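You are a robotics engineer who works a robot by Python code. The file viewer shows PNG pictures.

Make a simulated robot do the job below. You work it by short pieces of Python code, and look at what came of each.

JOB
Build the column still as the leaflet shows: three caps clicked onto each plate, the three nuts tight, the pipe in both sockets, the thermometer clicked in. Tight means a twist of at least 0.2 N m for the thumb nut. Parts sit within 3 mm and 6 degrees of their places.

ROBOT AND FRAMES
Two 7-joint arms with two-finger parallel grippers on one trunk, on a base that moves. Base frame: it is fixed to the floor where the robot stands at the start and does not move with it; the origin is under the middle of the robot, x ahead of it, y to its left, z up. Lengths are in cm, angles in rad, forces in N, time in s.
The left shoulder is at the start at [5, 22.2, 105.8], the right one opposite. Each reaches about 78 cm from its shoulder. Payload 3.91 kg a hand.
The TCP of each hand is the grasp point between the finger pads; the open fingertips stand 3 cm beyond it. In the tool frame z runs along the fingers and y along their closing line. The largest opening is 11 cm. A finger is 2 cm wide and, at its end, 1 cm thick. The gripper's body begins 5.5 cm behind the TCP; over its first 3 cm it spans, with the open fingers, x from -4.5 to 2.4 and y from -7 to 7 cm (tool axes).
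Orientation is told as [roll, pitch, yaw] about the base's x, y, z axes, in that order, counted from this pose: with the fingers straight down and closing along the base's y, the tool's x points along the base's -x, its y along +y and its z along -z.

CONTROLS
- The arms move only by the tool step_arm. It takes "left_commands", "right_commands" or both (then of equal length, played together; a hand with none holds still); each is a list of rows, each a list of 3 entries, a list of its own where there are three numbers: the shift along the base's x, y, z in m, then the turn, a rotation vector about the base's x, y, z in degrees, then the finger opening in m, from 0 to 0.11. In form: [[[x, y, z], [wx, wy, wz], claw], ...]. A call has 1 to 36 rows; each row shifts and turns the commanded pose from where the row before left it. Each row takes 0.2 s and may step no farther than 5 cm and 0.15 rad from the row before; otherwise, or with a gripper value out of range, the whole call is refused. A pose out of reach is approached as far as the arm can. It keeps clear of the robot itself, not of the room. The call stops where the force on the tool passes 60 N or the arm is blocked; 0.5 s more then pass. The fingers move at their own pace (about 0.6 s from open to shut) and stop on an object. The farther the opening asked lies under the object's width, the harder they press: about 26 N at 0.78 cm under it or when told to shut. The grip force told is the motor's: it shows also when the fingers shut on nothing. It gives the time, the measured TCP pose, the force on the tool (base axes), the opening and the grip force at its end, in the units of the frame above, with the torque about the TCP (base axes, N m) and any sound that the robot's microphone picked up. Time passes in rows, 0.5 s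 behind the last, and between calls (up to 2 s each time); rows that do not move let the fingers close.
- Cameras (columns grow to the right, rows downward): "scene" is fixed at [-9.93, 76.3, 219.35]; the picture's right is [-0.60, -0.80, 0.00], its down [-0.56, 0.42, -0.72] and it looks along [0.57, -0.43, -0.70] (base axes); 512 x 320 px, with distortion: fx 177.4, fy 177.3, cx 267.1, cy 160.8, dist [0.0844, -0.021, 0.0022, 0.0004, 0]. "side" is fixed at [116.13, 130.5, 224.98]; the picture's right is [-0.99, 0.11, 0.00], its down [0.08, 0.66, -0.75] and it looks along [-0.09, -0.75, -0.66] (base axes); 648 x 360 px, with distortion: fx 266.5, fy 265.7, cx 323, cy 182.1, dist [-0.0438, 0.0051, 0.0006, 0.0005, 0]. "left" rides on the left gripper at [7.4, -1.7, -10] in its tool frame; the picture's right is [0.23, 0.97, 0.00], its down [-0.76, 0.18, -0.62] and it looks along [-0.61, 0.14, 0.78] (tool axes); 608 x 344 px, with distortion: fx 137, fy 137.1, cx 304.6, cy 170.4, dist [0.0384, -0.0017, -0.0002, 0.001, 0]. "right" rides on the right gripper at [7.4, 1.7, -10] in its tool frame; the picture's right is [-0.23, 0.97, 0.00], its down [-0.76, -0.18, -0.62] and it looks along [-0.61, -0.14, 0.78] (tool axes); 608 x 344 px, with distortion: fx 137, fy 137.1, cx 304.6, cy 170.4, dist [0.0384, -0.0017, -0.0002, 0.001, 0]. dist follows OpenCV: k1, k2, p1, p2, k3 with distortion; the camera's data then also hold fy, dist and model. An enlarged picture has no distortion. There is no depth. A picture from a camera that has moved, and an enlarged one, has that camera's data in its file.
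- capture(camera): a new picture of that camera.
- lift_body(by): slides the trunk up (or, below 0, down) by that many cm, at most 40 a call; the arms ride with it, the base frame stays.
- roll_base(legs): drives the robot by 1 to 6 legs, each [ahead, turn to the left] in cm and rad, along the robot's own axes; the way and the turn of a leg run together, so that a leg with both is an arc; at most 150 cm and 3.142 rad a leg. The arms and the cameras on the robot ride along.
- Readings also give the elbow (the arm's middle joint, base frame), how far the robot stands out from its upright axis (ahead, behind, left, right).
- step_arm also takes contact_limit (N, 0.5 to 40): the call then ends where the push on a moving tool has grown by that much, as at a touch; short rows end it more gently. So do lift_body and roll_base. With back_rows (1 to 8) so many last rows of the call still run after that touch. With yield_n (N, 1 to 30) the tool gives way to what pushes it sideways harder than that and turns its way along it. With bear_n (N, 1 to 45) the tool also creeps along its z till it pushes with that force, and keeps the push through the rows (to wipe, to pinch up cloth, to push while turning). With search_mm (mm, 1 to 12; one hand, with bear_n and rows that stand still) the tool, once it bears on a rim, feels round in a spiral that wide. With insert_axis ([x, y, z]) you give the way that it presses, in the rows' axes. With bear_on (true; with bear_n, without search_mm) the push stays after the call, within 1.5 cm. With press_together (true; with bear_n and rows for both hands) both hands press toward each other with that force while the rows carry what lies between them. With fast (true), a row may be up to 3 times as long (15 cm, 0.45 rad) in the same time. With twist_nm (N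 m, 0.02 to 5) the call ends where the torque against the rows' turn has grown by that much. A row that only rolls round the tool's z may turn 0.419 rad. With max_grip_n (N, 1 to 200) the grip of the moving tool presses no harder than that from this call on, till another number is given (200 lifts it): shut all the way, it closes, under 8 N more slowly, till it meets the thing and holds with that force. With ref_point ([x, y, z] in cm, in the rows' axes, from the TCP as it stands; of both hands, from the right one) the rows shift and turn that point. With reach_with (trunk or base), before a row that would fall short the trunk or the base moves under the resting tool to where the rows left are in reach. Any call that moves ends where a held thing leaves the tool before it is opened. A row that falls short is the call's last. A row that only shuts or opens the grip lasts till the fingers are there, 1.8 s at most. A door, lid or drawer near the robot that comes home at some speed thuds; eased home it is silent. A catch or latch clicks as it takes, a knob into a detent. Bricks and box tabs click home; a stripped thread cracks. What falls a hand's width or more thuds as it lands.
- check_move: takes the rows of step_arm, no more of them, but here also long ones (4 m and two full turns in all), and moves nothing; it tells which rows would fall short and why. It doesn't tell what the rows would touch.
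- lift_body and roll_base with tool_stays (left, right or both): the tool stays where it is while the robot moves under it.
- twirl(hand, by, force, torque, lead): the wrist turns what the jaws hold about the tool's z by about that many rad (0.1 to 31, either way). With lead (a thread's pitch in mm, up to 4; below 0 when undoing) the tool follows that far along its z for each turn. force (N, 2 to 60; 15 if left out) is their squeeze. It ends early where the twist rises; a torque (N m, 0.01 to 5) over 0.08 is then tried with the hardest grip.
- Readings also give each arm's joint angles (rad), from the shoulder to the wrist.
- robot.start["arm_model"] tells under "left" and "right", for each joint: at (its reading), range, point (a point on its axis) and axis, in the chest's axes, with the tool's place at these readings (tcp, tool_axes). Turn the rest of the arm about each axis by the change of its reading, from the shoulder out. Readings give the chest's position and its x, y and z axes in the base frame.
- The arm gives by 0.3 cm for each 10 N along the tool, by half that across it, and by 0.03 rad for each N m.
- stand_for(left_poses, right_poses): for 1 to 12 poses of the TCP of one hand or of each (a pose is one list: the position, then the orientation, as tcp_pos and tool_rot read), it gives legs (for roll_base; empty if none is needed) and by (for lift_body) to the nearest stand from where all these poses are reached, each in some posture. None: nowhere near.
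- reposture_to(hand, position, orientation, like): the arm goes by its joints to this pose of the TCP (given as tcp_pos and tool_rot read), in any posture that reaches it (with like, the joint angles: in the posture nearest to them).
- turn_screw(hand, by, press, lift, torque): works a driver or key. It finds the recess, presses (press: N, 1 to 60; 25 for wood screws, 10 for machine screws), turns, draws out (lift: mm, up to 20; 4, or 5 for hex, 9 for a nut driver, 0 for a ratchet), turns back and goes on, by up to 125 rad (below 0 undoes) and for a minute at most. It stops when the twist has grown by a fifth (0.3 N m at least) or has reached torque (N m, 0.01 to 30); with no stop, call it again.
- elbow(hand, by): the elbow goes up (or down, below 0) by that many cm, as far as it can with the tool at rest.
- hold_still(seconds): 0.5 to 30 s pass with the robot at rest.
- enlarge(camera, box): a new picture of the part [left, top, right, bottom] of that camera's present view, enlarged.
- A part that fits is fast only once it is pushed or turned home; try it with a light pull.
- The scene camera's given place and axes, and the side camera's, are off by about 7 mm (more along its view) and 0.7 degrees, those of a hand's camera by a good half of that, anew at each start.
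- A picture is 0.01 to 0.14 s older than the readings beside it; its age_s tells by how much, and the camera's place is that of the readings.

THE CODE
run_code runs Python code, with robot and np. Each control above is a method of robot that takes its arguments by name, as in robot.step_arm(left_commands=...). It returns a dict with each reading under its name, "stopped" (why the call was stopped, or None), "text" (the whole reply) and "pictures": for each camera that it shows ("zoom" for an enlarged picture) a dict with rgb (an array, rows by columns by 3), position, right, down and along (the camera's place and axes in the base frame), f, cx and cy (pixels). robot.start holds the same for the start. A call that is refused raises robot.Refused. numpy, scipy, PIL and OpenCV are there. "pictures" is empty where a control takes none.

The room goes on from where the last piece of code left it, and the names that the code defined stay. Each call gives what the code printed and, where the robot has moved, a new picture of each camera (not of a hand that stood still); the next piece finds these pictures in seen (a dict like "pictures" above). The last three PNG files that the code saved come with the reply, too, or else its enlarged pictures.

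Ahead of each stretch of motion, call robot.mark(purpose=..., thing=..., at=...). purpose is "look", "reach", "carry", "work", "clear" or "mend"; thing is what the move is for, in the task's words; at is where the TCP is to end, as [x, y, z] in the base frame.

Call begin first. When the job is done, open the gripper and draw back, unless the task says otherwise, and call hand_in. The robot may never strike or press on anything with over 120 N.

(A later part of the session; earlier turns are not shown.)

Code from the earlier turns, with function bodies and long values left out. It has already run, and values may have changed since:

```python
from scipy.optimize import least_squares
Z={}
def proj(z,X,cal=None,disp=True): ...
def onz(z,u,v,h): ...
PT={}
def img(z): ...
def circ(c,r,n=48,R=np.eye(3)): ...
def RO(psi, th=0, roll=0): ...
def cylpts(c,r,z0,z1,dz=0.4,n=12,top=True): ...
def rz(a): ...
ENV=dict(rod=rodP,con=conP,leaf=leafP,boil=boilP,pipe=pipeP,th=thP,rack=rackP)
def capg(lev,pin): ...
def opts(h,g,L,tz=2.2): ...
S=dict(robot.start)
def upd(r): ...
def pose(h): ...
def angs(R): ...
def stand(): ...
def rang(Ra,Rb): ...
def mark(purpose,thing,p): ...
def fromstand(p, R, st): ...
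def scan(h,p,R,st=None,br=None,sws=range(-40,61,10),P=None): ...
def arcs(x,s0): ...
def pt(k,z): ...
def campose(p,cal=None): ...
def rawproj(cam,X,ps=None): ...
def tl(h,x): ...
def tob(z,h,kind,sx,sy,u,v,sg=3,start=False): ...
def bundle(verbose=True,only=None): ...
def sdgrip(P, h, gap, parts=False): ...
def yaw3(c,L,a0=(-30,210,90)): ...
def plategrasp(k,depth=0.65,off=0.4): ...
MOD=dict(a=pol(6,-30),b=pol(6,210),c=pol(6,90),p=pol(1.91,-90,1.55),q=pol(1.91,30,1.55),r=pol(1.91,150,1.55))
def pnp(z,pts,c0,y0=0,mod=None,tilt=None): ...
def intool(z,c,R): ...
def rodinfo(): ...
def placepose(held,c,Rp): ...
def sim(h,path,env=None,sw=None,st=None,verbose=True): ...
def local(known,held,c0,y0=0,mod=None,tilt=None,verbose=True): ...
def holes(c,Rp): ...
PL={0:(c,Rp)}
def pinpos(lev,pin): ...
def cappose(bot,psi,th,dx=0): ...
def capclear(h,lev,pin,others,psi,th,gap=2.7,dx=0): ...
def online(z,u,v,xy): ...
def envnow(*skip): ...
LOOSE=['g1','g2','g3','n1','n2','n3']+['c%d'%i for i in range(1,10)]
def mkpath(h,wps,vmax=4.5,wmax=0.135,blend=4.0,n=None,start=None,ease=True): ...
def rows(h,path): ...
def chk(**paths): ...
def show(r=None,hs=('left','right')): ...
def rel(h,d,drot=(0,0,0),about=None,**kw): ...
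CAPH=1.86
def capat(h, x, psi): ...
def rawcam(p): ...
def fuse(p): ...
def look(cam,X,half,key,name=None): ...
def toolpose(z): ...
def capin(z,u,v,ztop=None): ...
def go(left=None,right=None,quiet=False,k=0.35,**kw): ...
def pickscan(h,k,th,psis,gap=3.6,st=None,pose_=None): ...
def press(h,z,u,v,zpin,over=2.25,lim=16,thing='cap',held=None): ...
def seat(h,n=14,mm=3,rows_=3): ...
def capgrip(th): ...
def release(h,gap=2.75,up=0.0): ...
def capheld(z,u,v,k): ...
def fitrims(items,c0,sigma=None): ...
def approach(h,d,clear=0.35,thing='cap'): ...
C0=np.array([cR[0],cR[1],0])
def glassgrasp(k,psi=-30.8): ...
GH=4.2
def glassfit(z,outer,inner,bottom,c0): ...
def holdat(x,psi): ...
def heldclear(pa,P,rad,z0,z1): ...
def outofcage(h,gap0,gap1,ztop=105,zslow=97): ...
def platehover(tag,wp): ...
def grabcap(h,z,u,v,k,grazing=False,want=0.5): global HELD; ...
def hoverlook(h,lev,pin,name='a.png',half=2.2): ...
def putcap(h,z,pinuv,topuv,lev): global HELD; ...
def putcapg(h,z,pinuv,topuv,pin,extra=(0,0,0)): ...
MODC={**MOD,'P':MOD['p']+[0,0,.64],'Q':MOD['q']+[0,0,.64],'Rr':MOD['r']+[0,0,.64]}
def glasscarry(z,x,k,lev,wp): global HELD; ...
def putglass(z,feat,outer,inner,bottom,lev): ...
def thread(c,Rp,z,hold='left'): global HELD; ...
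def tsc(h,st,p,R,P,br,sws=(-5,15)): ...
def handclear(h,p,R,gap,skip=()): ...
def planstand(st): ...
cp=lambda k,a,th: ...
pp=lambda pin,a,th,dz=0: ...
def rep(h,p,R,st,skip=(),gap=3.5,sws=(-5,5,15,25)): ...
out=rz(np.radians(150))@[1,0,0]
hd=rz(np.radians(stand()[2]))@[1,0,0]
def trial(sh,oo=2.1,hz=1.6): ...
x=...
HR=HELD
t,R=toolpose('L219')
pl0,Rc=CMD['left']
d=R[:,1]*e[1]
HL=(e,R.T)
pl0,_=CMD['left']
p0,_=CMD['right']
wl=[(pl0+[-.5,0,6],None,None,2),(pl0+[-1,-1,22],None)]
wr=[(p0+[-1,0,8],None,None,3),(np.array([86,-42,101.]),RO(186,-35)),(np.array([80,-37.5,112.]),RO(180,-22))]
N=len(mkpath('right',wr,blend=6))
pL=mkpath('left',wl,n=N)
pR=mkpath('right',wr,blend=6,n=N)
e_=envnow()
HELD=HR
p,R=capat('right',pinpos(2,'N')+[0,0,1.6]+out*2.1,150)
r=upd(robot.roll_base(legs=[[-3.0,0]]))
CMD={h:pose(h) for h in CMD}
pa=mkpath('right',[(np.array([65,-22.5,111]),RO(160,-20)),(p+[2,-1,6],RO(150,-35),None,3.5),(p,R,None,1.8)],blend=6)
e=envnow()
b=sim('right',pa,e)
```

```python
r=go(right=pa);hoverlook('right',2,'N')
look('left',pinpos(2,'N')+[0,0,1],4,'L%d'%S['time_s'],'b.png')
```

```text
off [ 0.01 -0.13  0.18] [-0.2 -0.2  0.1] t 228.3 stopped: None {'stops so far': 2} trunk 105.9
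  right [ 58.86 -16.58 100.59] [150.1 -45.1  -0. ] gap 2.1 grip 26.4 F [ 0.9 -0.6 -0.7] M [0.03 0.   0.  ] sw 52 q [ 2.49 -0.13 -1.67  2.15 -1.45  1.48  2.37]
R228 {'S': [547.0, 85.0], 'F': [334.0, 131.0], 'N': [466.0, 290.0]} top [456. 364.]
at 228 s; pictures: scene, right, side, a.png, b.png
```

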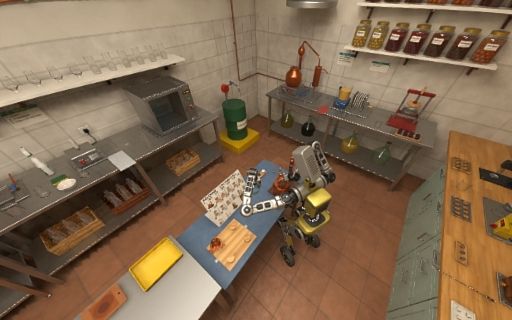

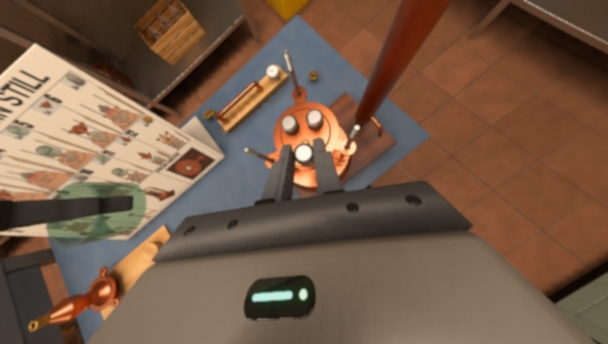

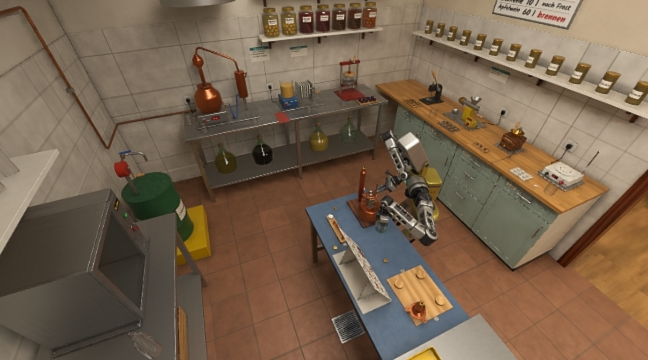

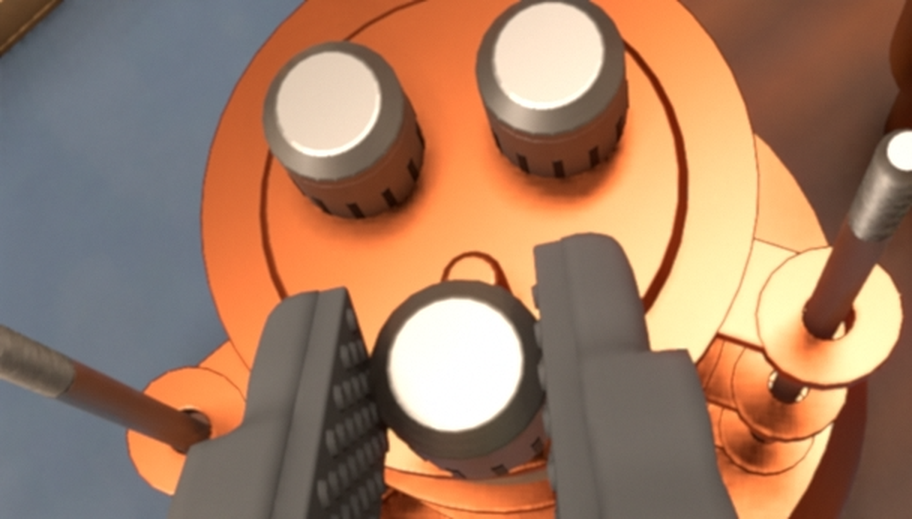

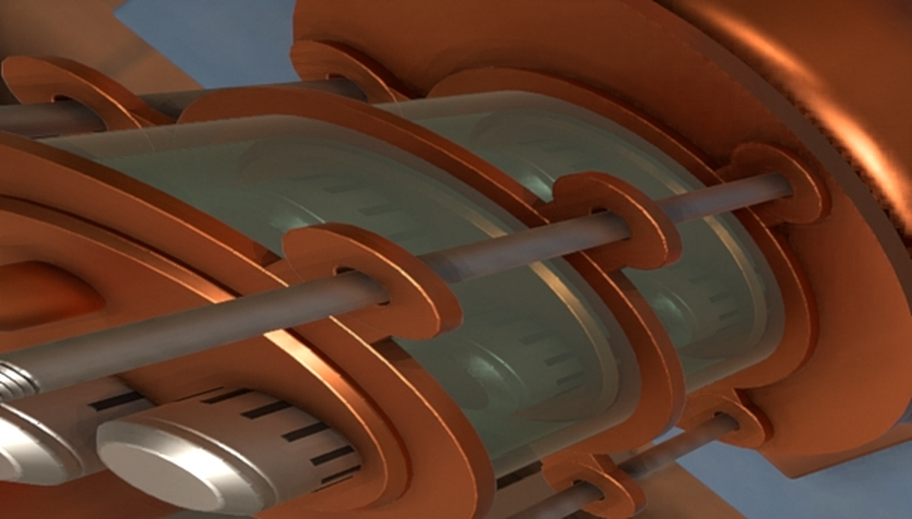

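```python
a_=onz('R228',328,104,96.19);b_=onz('R228',548,55,96.19);print('F',(a_-pinpos(2,'F')).round(2),'S',(b_-pinpos(2,'S')).round(2),'N',(onz('R228',473.5,282,95.35)-pinpos(2,'N')).round(2))
z='R228';t,R=toolpose(z);top=t+R@(HELD[0]+HELD[1]@[0,0,CAPH]);top=onz(z,456,364,top[2]);bot=top-R@HELD[1]@[0,0,CAPH]
x=onz(z,473.5,282,95.35);x[2]=95.48;print(x.round(2),bot.round(2))
r=approach('right',x-bot,clear=0.45)
n='R%d'%S['time_s'];look('right',pinpos(2,'N'),4,n,'a.png');t,R=toolpose(n)
print(n,'top',proj(n,t+R@(HELD[0]+HELD[1]@[0,0,CAPH])).round(),'bottom',(t+R@HELD[0]).round(2))
```

```text
F [ 0.01 -0.14  0.71] S [ 0.03 -0.13  0.71] N [ 0.06 -0.16 -0.13]
[ 62.13 -18.48  95.48] [ 60.24 -17.42  97.24]
shift [ 1.89 -1.06 -1.31]
off [-0.01  0.04 -0.25] [-0.2  0.  -0.1] t 229.4 stopped: None {'stops so far': 2} trunk 105.9
  right [ 60.73 -17.52  98.92] [150.1 -45.    0.2] gap 2.1 grip 26.0 F [-0.4  0.  -1.1] M [0.02 0.01 0.  ] sw 51 q [ 2.45 -0.12 -1.74  2.15 -1.52  1.45  2.36]
R229 top [406. 199.] bottom [ 62.11 -18.42  95.71]
at 229 s; pictures: scene, right, side, a.png
```

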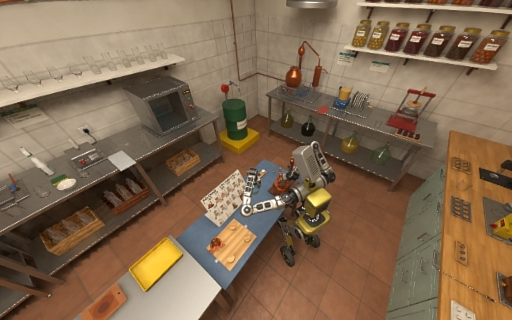

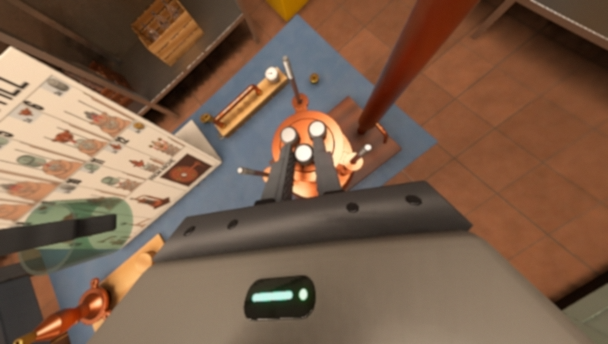

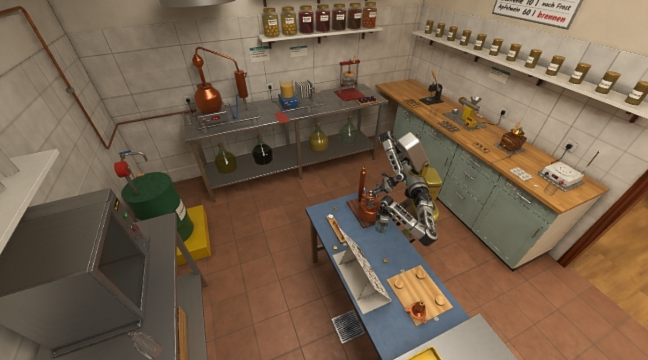

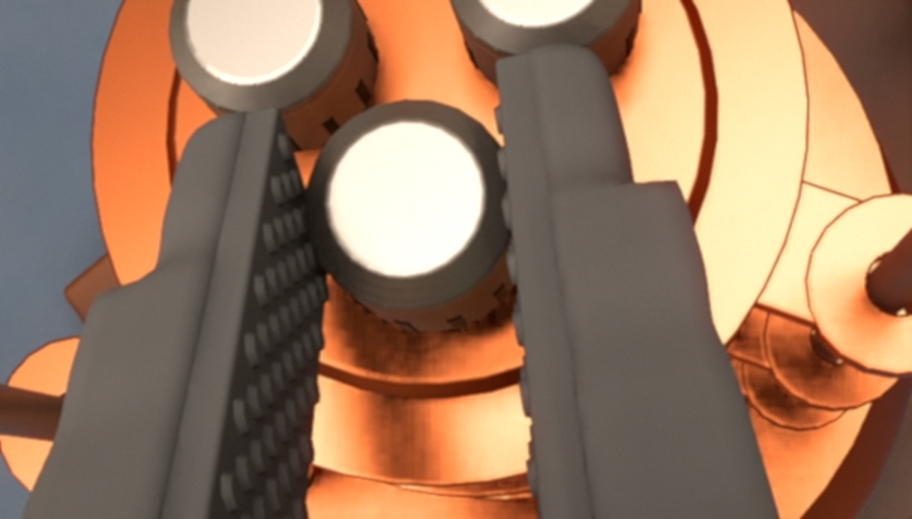

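```python
r=seat('right');t,R=pose('right');print('cap bottom',(t+R@HELD[0]).round(2),'pin top',pinpos(2,'N').round(2))
look('left',pinpos(2,'N'),3,'L%d'%S['time_s'],'b.png')
```

```text
off [-0.05  0.04 -1.4 ] [-0.2 -0.5 -0.1] t 232.0 stopped: stopped in row 3 (right hand): it sank and bears again, or is held from two sides; the commanded pose is now the measured one {'left_mean force': [0.15, 0.21, -0.88], 'right_mean force': [-0.09, -0.5, 3.0], 'the right tool went since the first touch': [-0.01, -0.03, 0.02], 'heard': 'snap', 'stops so far': 2, 'stopped in row 3 (right hand)': 'it sank and bears again, or is held from two sides; the commanded pose is now the measured one'} trunk 105.9
  right [ 60.69 -17.51  97.68] [149.9 -45.5  -0.1] gap 2.1 grip 25.4 F [-0.5 -1.5  2.5] M [-0.02  0.02 -0.01] sw 51 q [ 2.43 -0.15 -1.77  2.16 -1.55  1.44  2.41]
cap bottom [ 62.11 -18.34  94.37] pin top [ 62.06 -18.32  95.48]
at 232 s; pictures: scene, right, side, b.png
```

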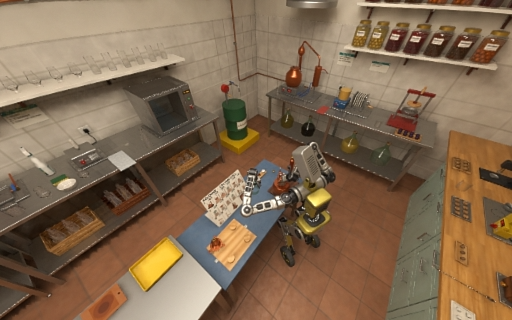

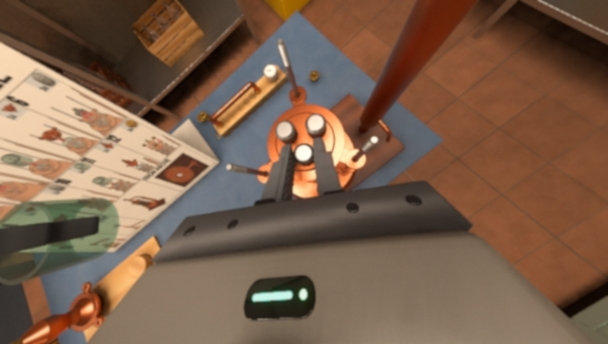

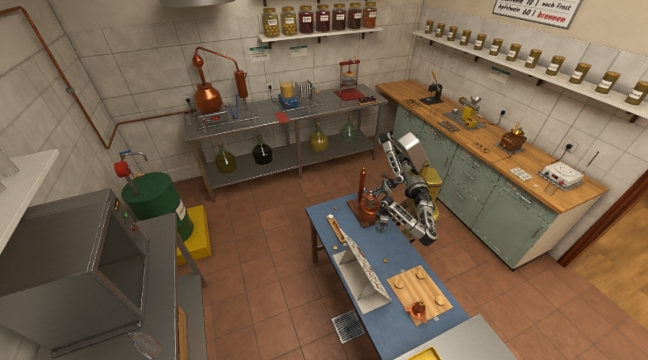

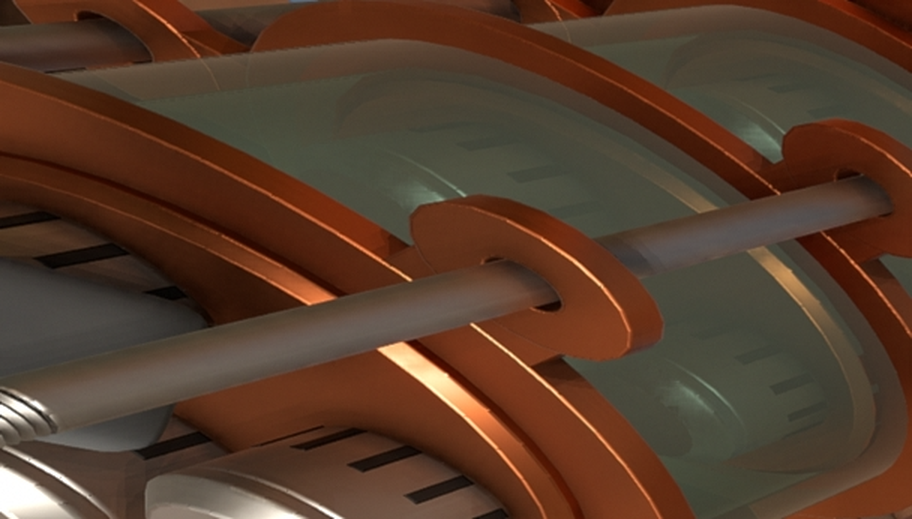

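```python
rl=release('right',2.75);p0,R=CMD['right']
prest,Rrest=np.array([51,-47,107.]),RO(232,-78)
wr=[(p0+out*.8+[0,0,2.2],R,2.75,1.6),(p0+out*.3+[0,0,6],RO(150,-38),2.75,2.5),(np.array([61.5,-23,111.]),RO(165,-20),3.5),(np.array([56.5,-39,114.]),RO(205,-18),4),(prest,Rrest,5)]
pR=mkpath('right',wr,start=rl[-1],blend=5);print(len(pR))
HELD=HL;tg=PL[2][0];p,R=holdat(tg+[0,0,1.2],-30.8);pl0,Rl0=CMD['left']
pL=mkpath('left',[(np.r_[p[:2]+[4,16],107.5],R),(np.r_[p[:2],107.5],R),(np.r_[p[:2],103],R,None,2.5),(p,R,None,1.6)],blend=3);print(len(pL),p)
N=max(len(pR),len(pL)+10)
pL2=[(pl0,Rl0,0)]*(N-len(pL))+pL;pR2=pR+[pR[-1]]*(N-len(pR))
e=envnow();b=sim('right',pR2,e);a=sim('left',pL2,e);print(heldclear(pL,ENV['rod'],4,0,GH))
print({k:round(float(min(sdgrip((P-q)@Q,'right',g).min() for q,Q,g in pR[1:])),1) for k,P in e.items()})
print([(round(x[4]),round(float(x[0]),2),round(x[2][0]),round(x[3][0])) if x else None for x in b])
print([round(float(min(np.linalg.norm(l[0]-s*l[1][:,2]-r_[0]+t*r_[1][:,2]) for s in(0,10,19) for t in(0,10,19)))) for l,r_ in zip(pL2,pR2)])
ok=chk(left=pL2,right=pR2)
```

```text
22
13 [ 64.02  -19.476 100.191]
right rows 23 unreachable 0; joint margin 0.10 [ 2.87  0.47 -2.1   1.99 -0.72  1.21  0.81] sw 51; arm clear 14.0 rod ; hand clear 1.5 col
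left rows 23 unreachable 0; joint margin 0.10 [ 1.98  0.72 -1.3   1.99  2.11 -1.91  1.24] sw -2; arm clear 11.9 rod ; hand clear 3.3 col
1.6776903205958487
{'rod': 2.0, 'con': 2.7, 'leaf': 35.8, 'boil': 12.2, 'pipe': 34.6, 'th': 35.5, 'rack': 35.7, 'board': 67.8, 'head': 66.9, 'col': 2.7, 'n1': 35.5, 'n2': 42.6, 'n3': 44.7}
[(51, 0.26, 14, 1), (51, 0.27, 15, 2), (51, 0.33, 16, 2), (51, 0.41, 18, 2), (51, 0.4, 20, 3), (51, 0.34, 20, 6), (51, 0.28, 20, 7), (51, 0.2, 20, 5), (51, 0.1, 20, 3), (41, 0.13, 20, 3), (31, 0.16, 21, 4), (31, 0.18, 22, 5), (41, 0.1, 22, 6), (41, 0.1, 23, 7), (31, 0.23, 24, 8), (31, 0.22, 25, 9), (31, 0.21, 26, 10), (31, 0.23, 27, 10), (41, 0.12, 28, 11), (46, 0.11, 28, 12), (51, 0.1, 28, 12), (51, 0.13, 28, 13), (51, 0.13, 28, 13)]
[30, 30, 30, 31, 32, 33, 35, 38, 41, 44, 46, 45, 43, 41, 39, 36, 32, 29, 28, 30, 30, 31, 31]
every row is in reach
at 232 s; pictures: scene, side
```

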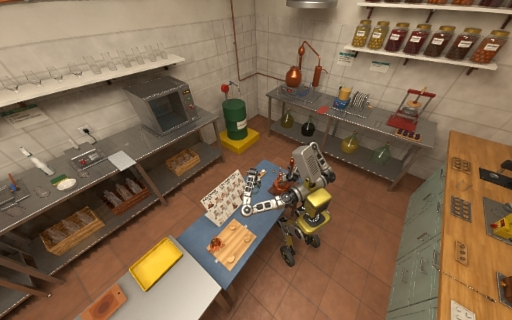

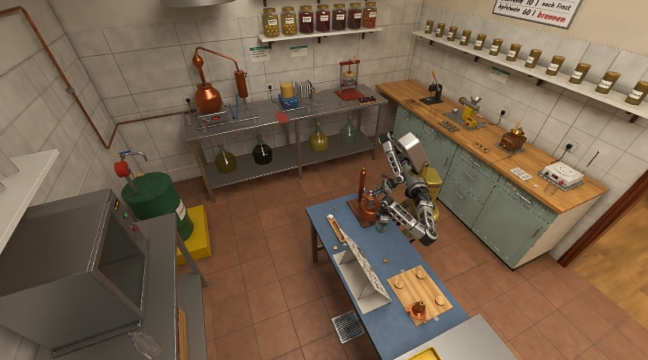

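```python
wr=[(p0+out*.8+[0,0,2.2],rl[-1][1],2.75,1.6),(p0+out*.3+[0,0,6],RO(150,-38),2.75,2.5),(np.array([60,-22.5,111.]),RO(165,-18),3.5),(np.array([54.5,-39,114.]),RO(205,-16),4),(prest,Rrest,5)]
pR=mkpath('right',wr,start=rl[-1],blend=5)
pL=mkpath('left',[(np.r_[p[:2]+[4,16],108],R),(np.r_[p[:2],108],R,None,3.5),(np.r_[p[:2],103],R,None,2.0),(p,R,None,1.5)],blend=2.5)
N=max(len(pR),len(pL)+9)
pL2=[(pl0,Rl0,0)]*(N-len(pL))+pL;pR2=pR+[pR[-1]]*(N-len(pR))
print({k:round(float(min(sdgrip((P-q)@Q,'right',g).min() for q,Q,g in pR[1:])),1) for k,P in e.items()},heldclear(pL,ENV['rod'],4,0,GH))
if chk(left=pL2,right=pR2):
    mark('clear','cap',prest);go(right=rl,quiet=True)
    mark('carry','glass ring',p-[0,0,1.2]);r=go(left=pL2,right=pR2);n='L%d'%S['time_s']
    look('left',tl('left',[.45,0,2.5]),5.8,n);Z[n]['up']=2;img(n).save('a.png');t,Rt=toolpose(n);b=t+Rt@HELD[0]
    print(n,{k:proj(n,tg+PL[2][1]@MODC[k]).round().tolist() for k in('b','c','P','Q','Rr')})
    Q=proj(n,circ(b+[0,0,GH],4.0,720));print('top rim extent',Q.min(0).round(),Q.max(0).round())
    look('right',tg+[0,0,3],6,'R%d'%S['time_s'],'b.png')
```

```text
{'rod': 2.0, 'con': 3.8, 'leaf': 35.7, 'boil': 12.1, 'pipe': 34.5, 'th': 35.5, 'rack': 35.7, 'board': 67.8, 'head': 66.9, 'col': 2.6, 'n1': 35.5, 'n2': 42.5, 'n3': 44.7} 1.6776903205958504
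every row is in reach
off [-0.08 -0.03  0.12] [ 0.  -0.1  0.3] off [ 0.1   0.05 -0.21] [-0.2 -0.2 -0.1] t 237.7 stopped: None {'stops so far': 2} trunk 106.0
  left [ 63.93 -19.51 100.31] [-30.5   0.1  -0.2] gap 7.91 grip 12.1 F [-0.5 -0.9 -1.3] M [-0.01  0.    0.03] sw 14 q [ 2.02  0.41 -1.59  1.93  2.01 -1.57  1.35]
  right [ 51.1  -46.95 106.79] [-127.   -78.     1.1] gap 5.01 grip 0.1 F [-0.5  0.1  0. ] M [-0.05  0.01  0.  ] sw -9 q [ 1.75  1.87 -1.53  2.17 -0.3   1.04 -1.2 ]
L237 {'b': [301.0, 67.0], 'c': [887.0, 212.0], 'P': [465.0, 386.0], 'Q': [645.0, 423.0], 'Rr': [594.0, 252.0]}
top rim extent [288. 171.] [846. 652.]
at 238 s; pictures: scene, right, left, side, a.png, b.png
```

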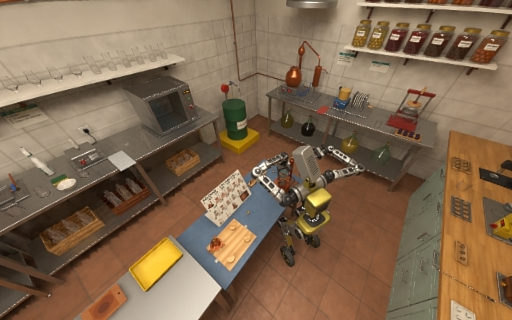

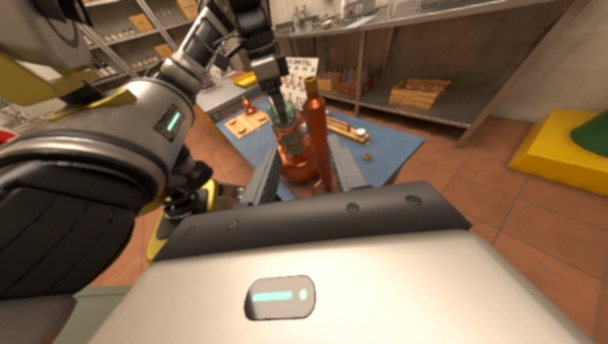

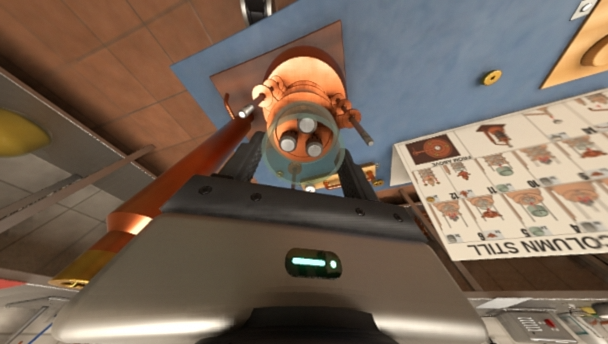

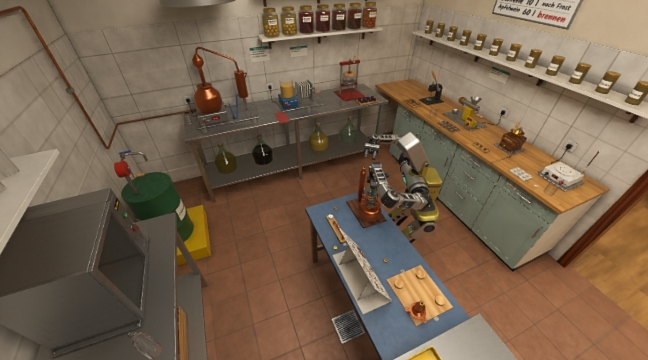

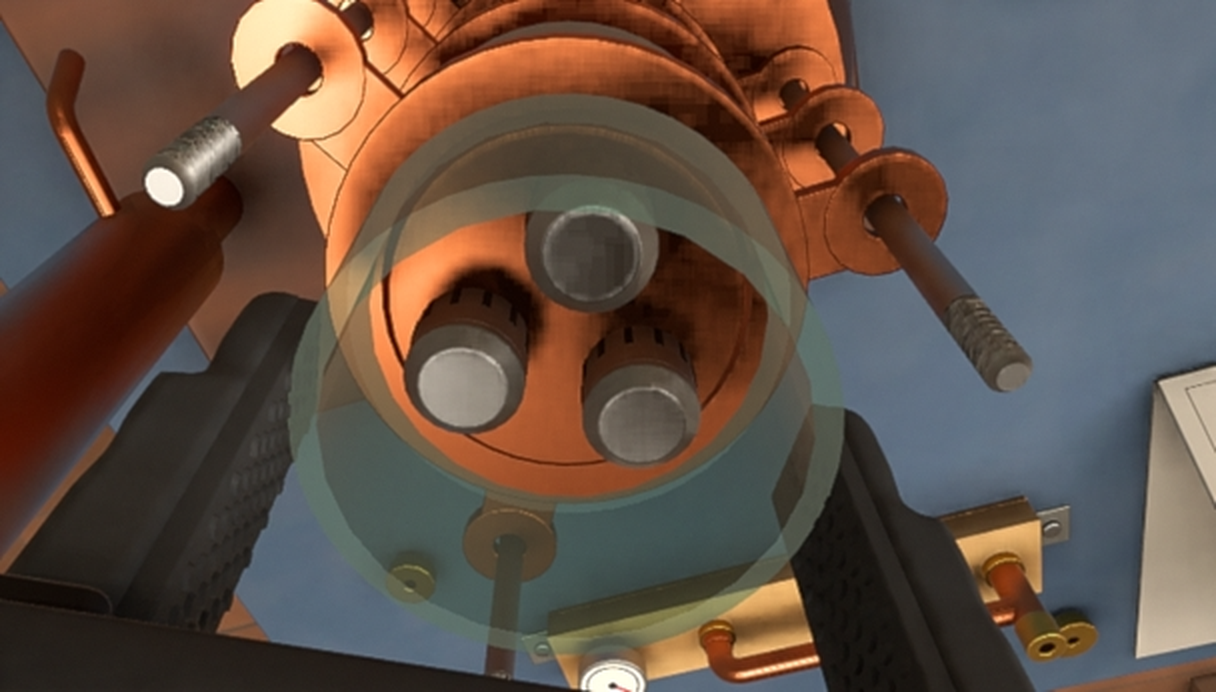

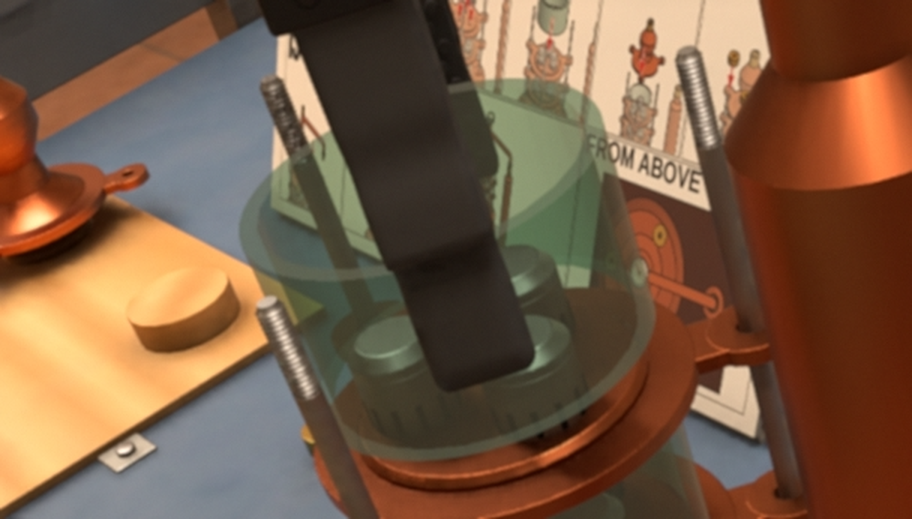

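```python
putglass('L237',{'P':(463,381),'Q':(643,423),'Rr':(592,250),'b':(298,68),'c':(886,212)},[(288,410),(565,174),(846,410)],[(317,420),(565,208),(815,425)],[(565,94)],2)
look('right',tg+[0,0,2],6,'R%d'%S['time_s'],'b.png')
```

```text
part [ 63.68  -19.322  93.877] rot [ 0.   -0.   -0.89] res 2.9 pose noise [array([0., 0., 0.])]
fit [ 63.729 -19.288  95.105] res 1.6
shift [-0.05 -0.03 -1.23] model [ 63.69 -19.27  95.11]
off [0.04 0.02 0.45] [ 0.  -0.1  0.1] t 239.9 stopped: stopped in row 8 (left hand): the force on the tool changed by as much as was asked; the commanded pose now lies on the row's line, as far along as the tool got {'stops so far': 2, 'stopped in row 8 (left hand)': "the force on the tool changed by as much as was asked; the commanded pose now lies on the row's line, as far along as the tool got"} trunk 106.0
  left [ 63.98 -19.5   99.05] [-30.6   0.1  -0.2] gap 7.91 grip 12.2 F [-0.9  0.6  0.9] M [ 0.01 -0.02 -0.05] sw 14 q [ 2.    0.41 -1.6   1.95  1.99 -1.55  1.36]
ring bottom [ 63.72 -19.34  93.93] plate [ 63.68 -19.32  93.88]
at 240 s; pictures: scene, left, side, b.png
```

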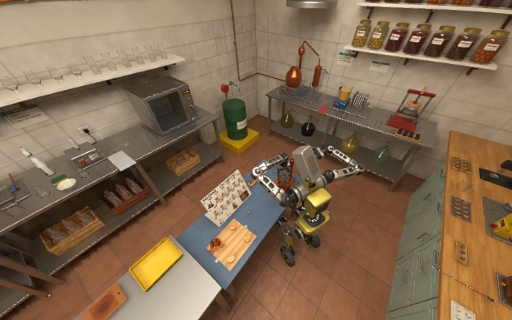

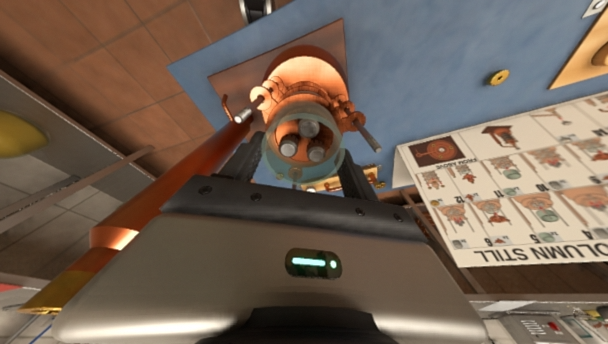

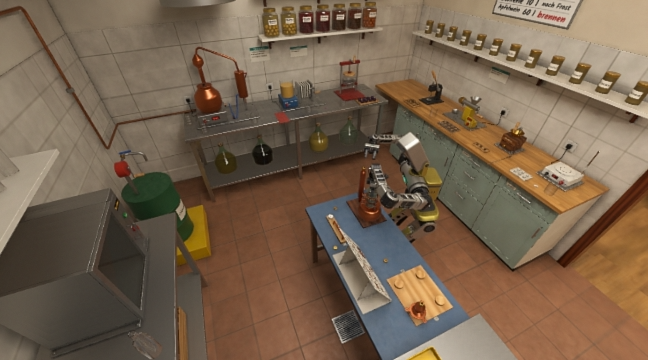

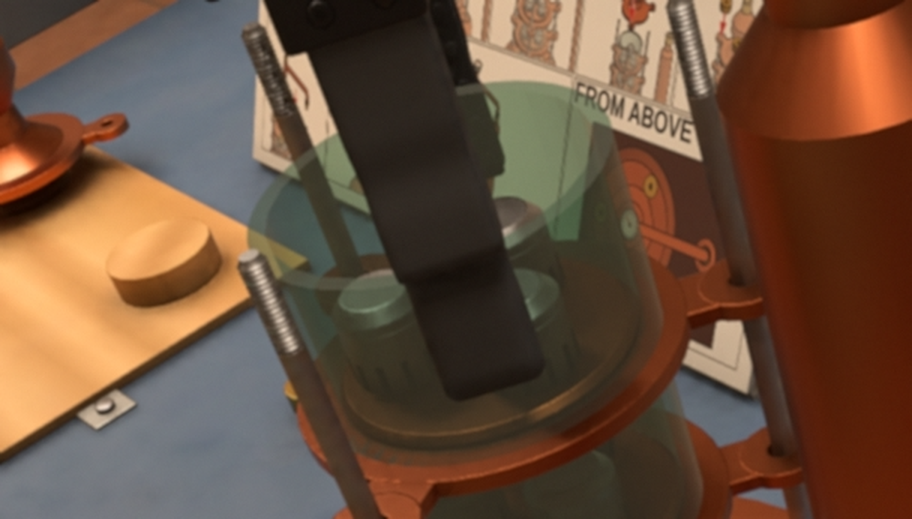

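```python
print({k:PT[k].round(2) for k in PT if k[0]=='H'})
def headpts(c):  # c: centre at lug top level
    c=np.array(c,float);z=c[2]
    return np.vstack([cylpts(c,4.8,z-.4,z+.2,.5,24),cylpts(c,2.8,z+3.2,z+6.3,.5,24),cylpts(c,1.85,z+1,z+7.6,.5,16),cylpts(c,1.1,z+7.6,z+9.2,.4,12)])
HC0=np.r_[C0[:2],98.5]
e=envnow();e['headon']=headpts(HC0);Pa=np.vstack([v for k,v in e.items() if k!='head']);e_all={k:v for k,v in e.items() if k!='head'}
st=stand()
def gpose(x,psi,th,back=2.3): R=RO(psi,th);return np.array(x,float)-R[:,2]*back,R
print('H');rep('left',*gpose(pt('H',79.4),-30,0,2.0),st,gap=7.5)
print('H on');rep('left',*gpose(HC0+[0,0,4.8],-31,0,2.0),st,gap=5.6,skip=('headon',),sws=(5,20,35,50))
print('H hi');rep('left',*gpose(HC0+[0,0,10],-31,0,2.0),st,gap=5.6,skip=('headon',),sws=(5,20,35,50))
print('n2');rep('left',*gpose(pt('n2',72.9),-30,0,2.4),st,skip=('n2',),gap=4)
for a,th in((-50,10),(-50,18),(-50,26),(-30,18),(-30,26)): print('n1',a,th,end=' ');rep('left',*gpose(pt('n1',72.9),a,th,2.4),st,skip=('n1',),gap=4)
for a,th in((60,15),(60,25),(45,20),(30,25),(80,15)): print('n3',a,th,end=' ');rep('left',*gpose(pt('n3',72.9),a,th,2.4),st,skip=('n3',),gap=4)
for a,th in((-35,8),(-35,15),(-35,22)): print('th',a,th,end=' ');rep('left',*gpose([92.1,-26.2,75.7],a,th,2.4),st,skip=('th',),gap=5)
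for a in(-90,90): print('pipe',a,end=' ');rep('left',*gpose([92.1,-12.4,78.1],a,0,2.2),st,skip=('pipe',),gap=3)
for k,a in(('rA',-30),('rA',-210),('rB',-90),('rB',90),('rC',30),('rC',-150)): print(k,a,end=' ');rep('left',*gpose(pt(k,99.6),a,0,2.6),st,skip=('rod','col'),gap=3.5,sws=(5,20,35,50))
```

```text
{'Ha': array([79.91, 52.6 , 74.62]), 'Hb': array([69.53, 52.53, 74.61]), 'Hc': array([74.66, 61.57, 74.62]), 'Ht': array([74.68, 55.57, 83.73]), 'H': array([74.7 , 55.57, 74.62])}
H
hand 3.9 board cam-table 18.6 d=57 -5:0.39(j1)/20 5:0.37(j3)/20 15:0.61(j3)/20 25:0.63(j4)/20
H on
hand 3.1 rod cam-table 42.5 d=38 5:0.22(j6)/11 20:0.40(j6)/12 35:0.53(j5)/12 50:0.35(j5)/12
H hi
hand 7.7 rod cam-table 47.7 d=41 5:0.12(j6)/16 20:0.29(j6)/17 35:0.43(j6)/17 50:0.28(j5)/17
n2
hand 8.2 leaf cam-table 12.5 d=34 -5:0.43(j1)/16 5:0.14(j1)/16 15:0.46(j4)/16 25:0.46(j4)/16
n1 -50 10 hand 4.8 rack cam-table 10.9 d=57 -5:0.27(j2)/1 5:0.27(j2)/1 15:0.25(j2)/1 25:0.23(j2)/1
n1 -50 18 hand 4.0 boil cam-table 9.4 d=54 -5:0.42(j2)/3 5:0.41(j2)/3 15:0.39(j2)/2 25:0.36(j2)/2
n1 -50 26 hand 2.6 boil cam-table 7.6 d=52 -5:0.52(j2)/3 5:0.51(j2)/3 15:0.48(j2)/3 25:0.45(j2)/3
n1 -30 18 hand 4.8 rack cam-table 9.4 d=55 -5:0.36(j2)/1 5:0.35(j2)/1 15:0.34(j2)/1 25:0.31(j2)/1
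n1 -30 26 hand 3.6 boil cam-table 7.6 d=52 -5:0.44(j2)/1 5:0.43(j2)/1 15:0.40(j2)/1 25:0.37(j2)/1
n3 60 15 hand 1.3 pipe cam-table 9.9 d=56 -5:0.57(j6)/3 5:0.63(j6)/3 15:0.70(j6)/3 25:0.54(j3)/3
n3 60 25 hand -0.2 pipe cam-table 7.9 d=56 -5:0.52(j6)/5 5:0.58(j6)/5 15:0.65(j6)/5 25:0.53(j3)/6
n3 45 20 hand 1.5 pipe cam-table 8.9 d=54 -5:0.61(j6)/3 5:0.68(j6)/4 15:0.71(j3)/4 25:0.52(j3)/4
n3 30 25 hand 1.2 pipe cam-table 7.9 d=52 -5:0.67(j6)/4 5:0.75(j6)/4 15:0.70(j3)/4 25:0.49(j3)/4
n3 80 15 hand 0.3 pipe cam-table 9.9 d=58 -5:0.42(j4)/3 5:0.42(j4)/3 15:0.42(j4)/3 25:0.42(j4)/3
th -35 8 hand 1.0 rack cam-table 14.0 d=57 -5:0.46(j2)/7 5:0.46(j2)/7 15:0.45(j2)/7 25:0.43(j2)/7
th -35 15 hand 0.9 rack cam-table 12.7 d=54 -5:0.59(j2)/9 5:0.59(j2)/9 15:0.57(j2)/9 25:0.52(j3)/9
th -35 22 hand 0.8 rack cam-table 11.3 d=52 -5:0.68(j2)/9 5:0.68(j2)/9 15:0.66(j2)/9 25:0.51(j3)/9
pipe -90 hand 3.3 rack cam-table 17.5 d=53 -5:0.50(j6)/10 5:0.59(j6)/10 15:0.68(j6)/10 25:0.51(j3)/11
pipe 90 hand 3.3 rack cam-table 17.5 d=53 -5:0.50(j7)/10 5:0.49(j7)/10 15:0.50(j7)/10 25:0.51(j3)/11
rA -30 hand 0.8 headon cam-table 39.3 d=42 5:0.26(j6)/9 20:0.44(j6)/10 35:0.60(j6)/10 50:0.40(j5)/10
rA -210 hand 0.6 headon cam-table 39.3 d=42 5:0.26(j6)/9 20:0.44(j6)/10 35:0.60(j6)/10 50:0.40(j5)/10
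rB -90 hand 0.6 headon cam-table 39.3 d=33 5:0.28(j6)/10 20:0.43(j4)/10 35:0.43(j4)/10 50:0.27(j1)/10
rB 90 hand 0.7 headon cam-table 39.3 d=33 5:0.20(j7)/10 20:0.09(j7)/10 35:-0.06(j7)/10 50:-0.05(j7)/10
rC 30 hand 0.7 headon cam-table 39.3 d=37 5:0.27(j6)/8 20:0.46(j7)/9 35:0.58(j7)/10 50:0.40(j5)/10
rC -150 hand 0.8 headon cam-table 39.3 d=37 5:0.27(j6)/8 20:0.47(j6)/9 35:0.59(j5)/10 50:0.40(j5)/10
at 240 s; pictures: none, as the robot has not moved
```

```python
rl,up=outofcage('left',9.0,8.0,ztop=107,zslow=104)
p,R=gpose(pt('H',79.4),-30,0,1.6)
pa=mkpath('left',up+[(np.array([68,10,104.]),R,8),(p+[-.5,-4,11],R,8),(p+[0,0,6],R,8,3.2),(p,R,8,1.8)],blend=3.5,start=rl[-1])
e=envnow();sim('left',pa,e);print(len(pa),{k:round(float(min(sdgrip((P-q)@Q,'left',g).min() for q,Q,g in pa[1:])),1) for k,P in e.items()})
if chk(left=rl+pa):
    mark('clear','glass ring',up[-1][0]);go(left=rl,quiet=True,max_grip_n=200)
    mark('reach','head',p);r=go(left=pa);n='L%d'%S['time_s']
    look('left',pt('H',77),7.5,n);Z[n]['up']=2;img(n).save('a.png');print(n,{k:proj(n,PT[k]).round().tolist() for k in('Ha','Hb','Hc','Ht')})
    look('right',np.r_[C0[:2],96],6,'R%d'%S['time_s'],'b.png')
```

```text
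left rows 28 unreachable 0; joint margin 0.28 [ 0.18  2.04  0.29  2.23  2.23 -1.63  0.55] sw 14; arm clear 11.7 head ; hand clear 0.9 head
28 {'rod': 1.8, 'con': 6.8, 'leaf': 13.8, 'boil': 13.3, 'pipe': 31.1, 'th': 33.0, 'rack': 32.8, 'board': 3.5, 'head': 0.9, 'col': 3.8, 'n1': 33.5, 'n2': 22.0, 'n3': 40.3}
left hand would fall short: row 15, 16, 17, 18, 19, 20, 21, 22, 23, 24, 25, 26 (row 15: joint 1, 6 at its end (1 is at the shoulder); short by 4.5 cm and 0.0 rad; another posture of the arm reaches the last pose; with reach_with the robot looks for a place from which the rows are in reach)
at 240 s; pictures: scene, side
```

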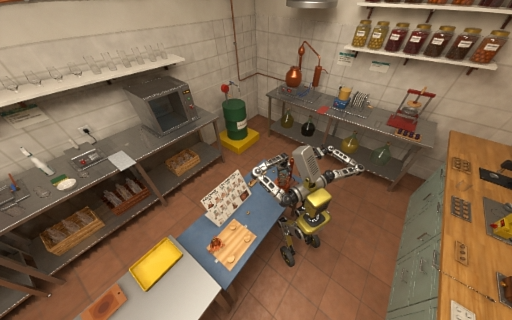

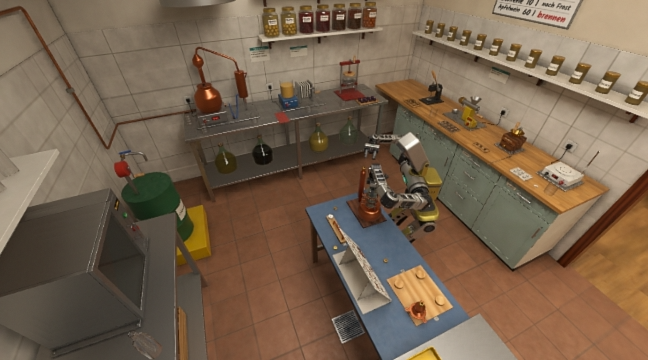

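```python
best=None
for wp in ([(74,-4,104.),(76,15,90.)],[(76,-6,103.),(77,10,86.),(75,35,87.)],[(73,-6,104.),(74,8,84.),(74,35,85.)],[(78,-8,104.),(81,15,92.)]):
    pa=mkpath('left',up+[(np.array(w),R,8) for w in wp]+[(p+[-.3,-3,9.5],R,8),(p+[0,0,6],R,8,3.2),(p,R,8,1.8)],blend=5,start=rl[-1])
    print(wp,len(pa),{k:round(float(min(sdgrip((P-q)@Q,'left',g).min() for q,Q,g in pa[1:])),1) for k,P in e.items() if k in('rod','leaf','head','col','boil','n2')})
    if chk(left=pa) and best is None: best=pa
```

```text
[(74, -4, 104.0), (76, 15, 90.0)] 28 {'rod': 1.8, 'leaf': 11.6, 'boil': 13.4, 'head': 1.0, 'col': 3.9, 'n2': 13.4}
every row is in reach
[(76, -6, 103.0), (77, 10, 86.0), (75, 35, 87.0)] 30 {'rod': 1.8, 'leaf': 8.9, 'boil': 13.3, 'head': 1.1, 'col': 3.8, 'n2': 9.8}
every row is in reach
[(73, -6, 104.0), (74, 8, 84.0), (74, 35, 85.0)] 30 {'rod': 1.8, 'leaf': 10.2, 'boil': 12.2, 'head': 1.0, 'col': 3.9, 'n2': 7.7}
every row is in reach
[(78, -8, 104.0), (81, 15, 92.0)] 29 {'rod': 1.8, 'leaf': 8.6, 'boil': 13.4, 'head': 1.0, 'col': 3.9, 'n2': 15.0}
every row is in reach
at 240 s; pictures: scene, side
```

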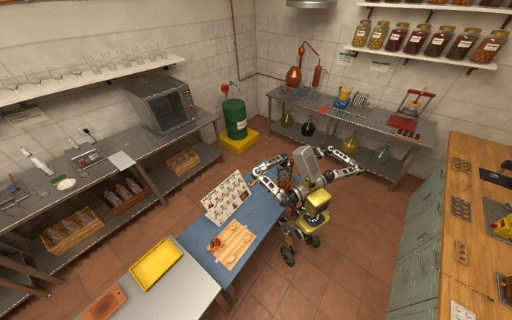

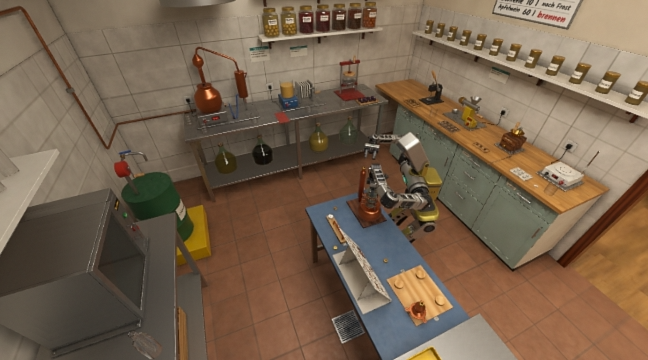

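```python
pa=best
mark('clear','glass ring',up[-1][0]);go(left=rl,quiet=True,max_grip_n=200)
mark('reach','head',p);r=go(left=pa);n='L%d'%S['time_s']
look('left',pt('H',77),7.5,n);Z[n]['up']=2;img(n).save('a.png');print(n,{k:proj(n,PT[k]).round().tolist() for k in('Ha','Hb','Hc','Ht')})
look('right',np.r_[C0[:2],96],6,'R%d'%S['time_s'],'b.png')
```

```text
off [-0.1  -0.14  0.14] [ 0.2  0.2 -0.3] t 246.7 stopped: None {'stops so far': 2} trunk 106.2
  left [74.6  55.43 81.14] [-30.3  -0.3   0.1] gap 8.05 grip 0.0 F [ 0.3  0.6 -0.2] M [-0.02  0.02  0.03] sw 15 q [ 1.77  1.67 -2.05  0.66  1.78 -1.39 -1.19]
L246 {'Ha': [524.0, 552.0], 'Hb': [350.0, 180.0], 'Hc': [817.0, 284.0], 'Ht': [562.0, 623.0]}
at 247 s; pictures: scene, left, side, a.png, b.png
```

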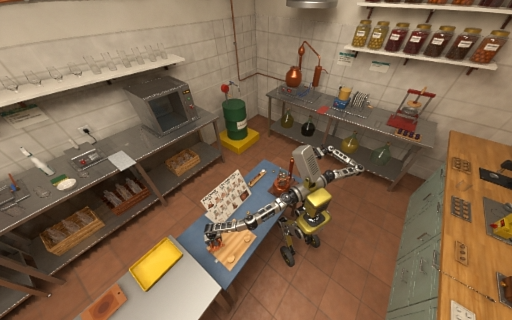

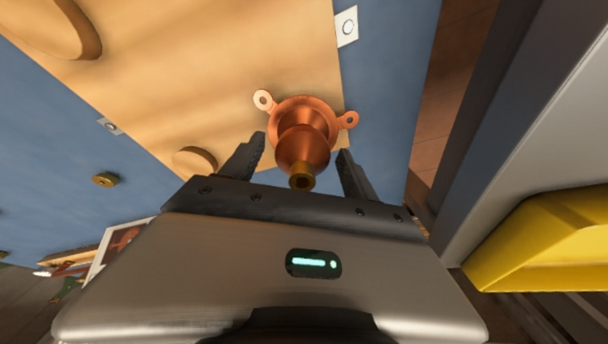

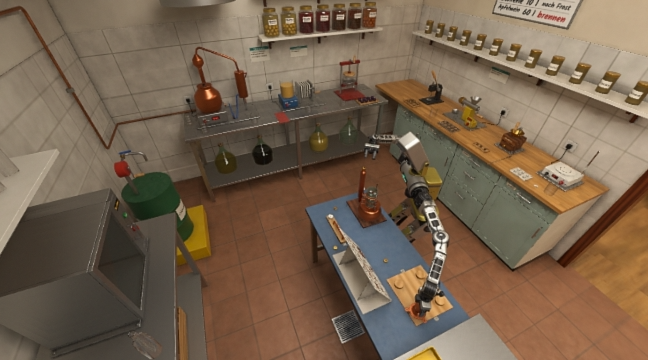

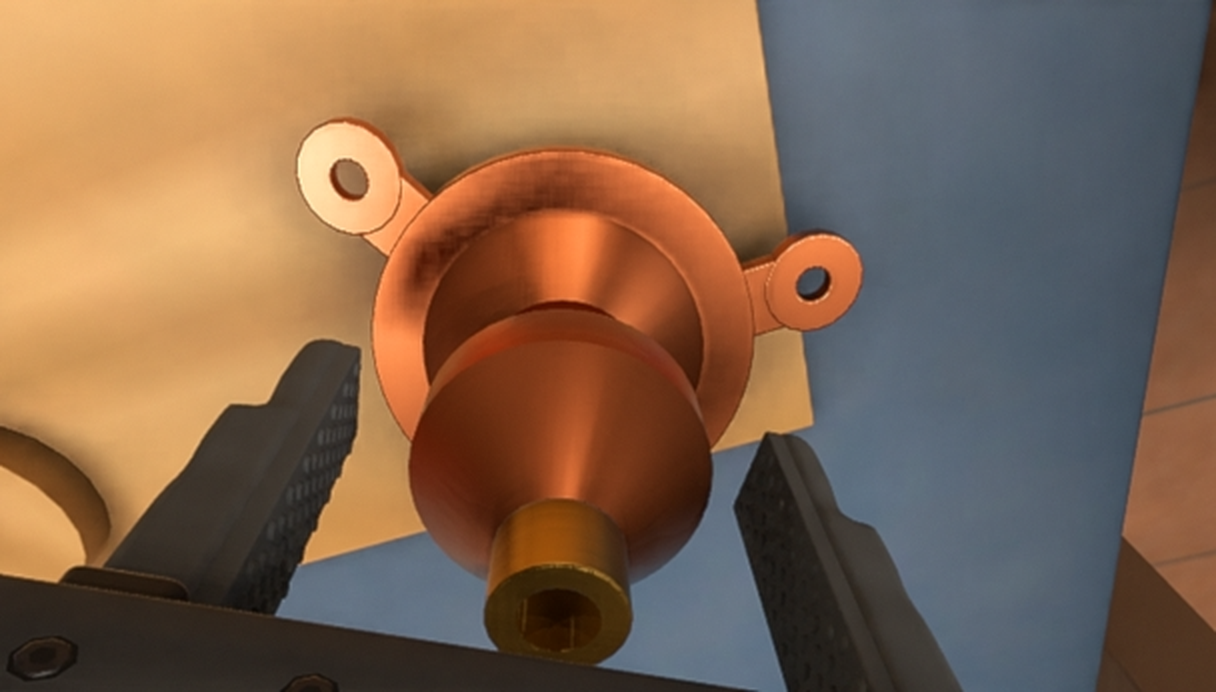

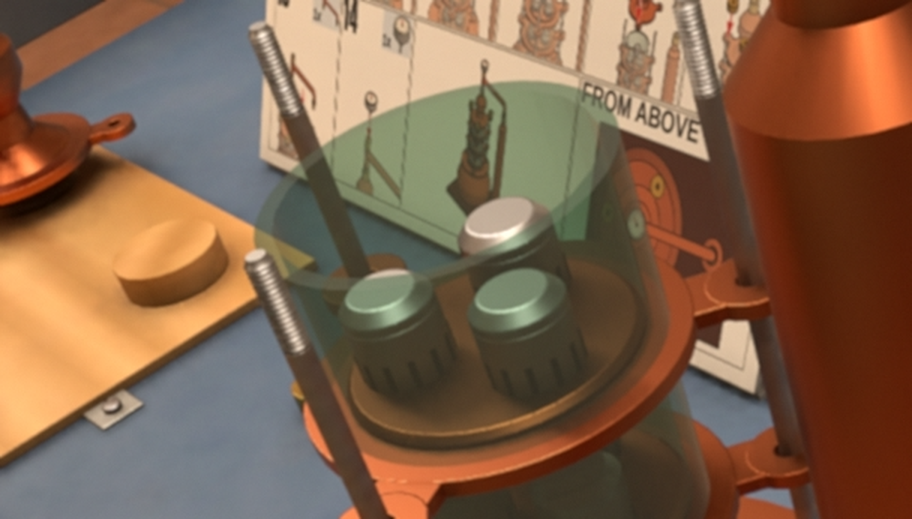

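```python
print(MOD)
MODH={**{k:MOD[k] for k in 'abc'},'t':np.array([0,0,9.11])}
cH,RH=local({},{'L246':{'b':(349,179),'c':(814,284),'t':(558,614)}},PT['H'],mod=MODH,tilt=0.05)
z='L246'
def fitrz(z,c,pts,r0,h0):
    t=np.linspace(0,2*np.pi,1441)
    def res(x):
        Q=proj(z,np.c_[c[0]+x[0]*np.cos(t),c[1]+x[0]*np.sin(t),0*t+x[1]]);o=[]
        for q in pts:
            i=np.argmin(((Q[:-1]-q)**2).sum(1));tg=Q[i+1]-Q[i];n=np.array([tg[1],-tg[0]])/np.linalg.norm(tg);o.append((np.array(q)-Q[i])@n)
        return o
    s=least_squares(res,[r0,h0],diff_step=1e-4);return s.x.round(2),np.abs(s.fun).max().round(1)
print('band top',fitrz(z,cH,[(409,470),(713,480),(560,338)],2.8,80))
print('band low',fitrz(z,cH,[(560,309),(470,336),(660,345)],2.8,79))
print('brass top',fitrz(z,cH,[(484,614),(633,618),(558,565)],1.1,83.7),'bore',fitrz(z,cH,[(520,618),(601,620),(560,588),(560,652)],.6,83.7))
print('flange',fitrz(z,cH,[(373,320),(753,320),(565,152)],4.8,74.6),'cone',fitrz(z,cH,[(423,345),(704,335),(565,209)],3.5,74.6))
```

```text
{'a': array([ 5.196, -3.   ,  0.   ]), 'b': array([-5.196, -3.   ,  0.   ]), 'c': array([0., 6., 0.]), 'p': array([ 0.  , -1.91,  1.6 ]), 'q': array([1.654, 0.955, 1.6  ]), 'r': array([-1.654,  0.955,  1.6  ])}
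part [74.709 55.495 74.401] rot [ 0.   -0.01  0.22] res 1.5 pose noise [array([ 0.,  0., -0.])]
band top (array([ 2.81, 79.95]), np.float64(0.7))
band low (array([ 2.83, 78.73]), np.float64(0.8))
brass top (array([ 1.09, 83.66]), np.float64(0.2)) bore (array([ 0.61, 83.63]), np.float64(3.4))
flange (array([ 4.56, 74.61]), np.float64(0.4)) cone (array([ 3.42, 74.38]), np.float64(0.8))
at 247 s; pictures: none, as the robot has not moved
```

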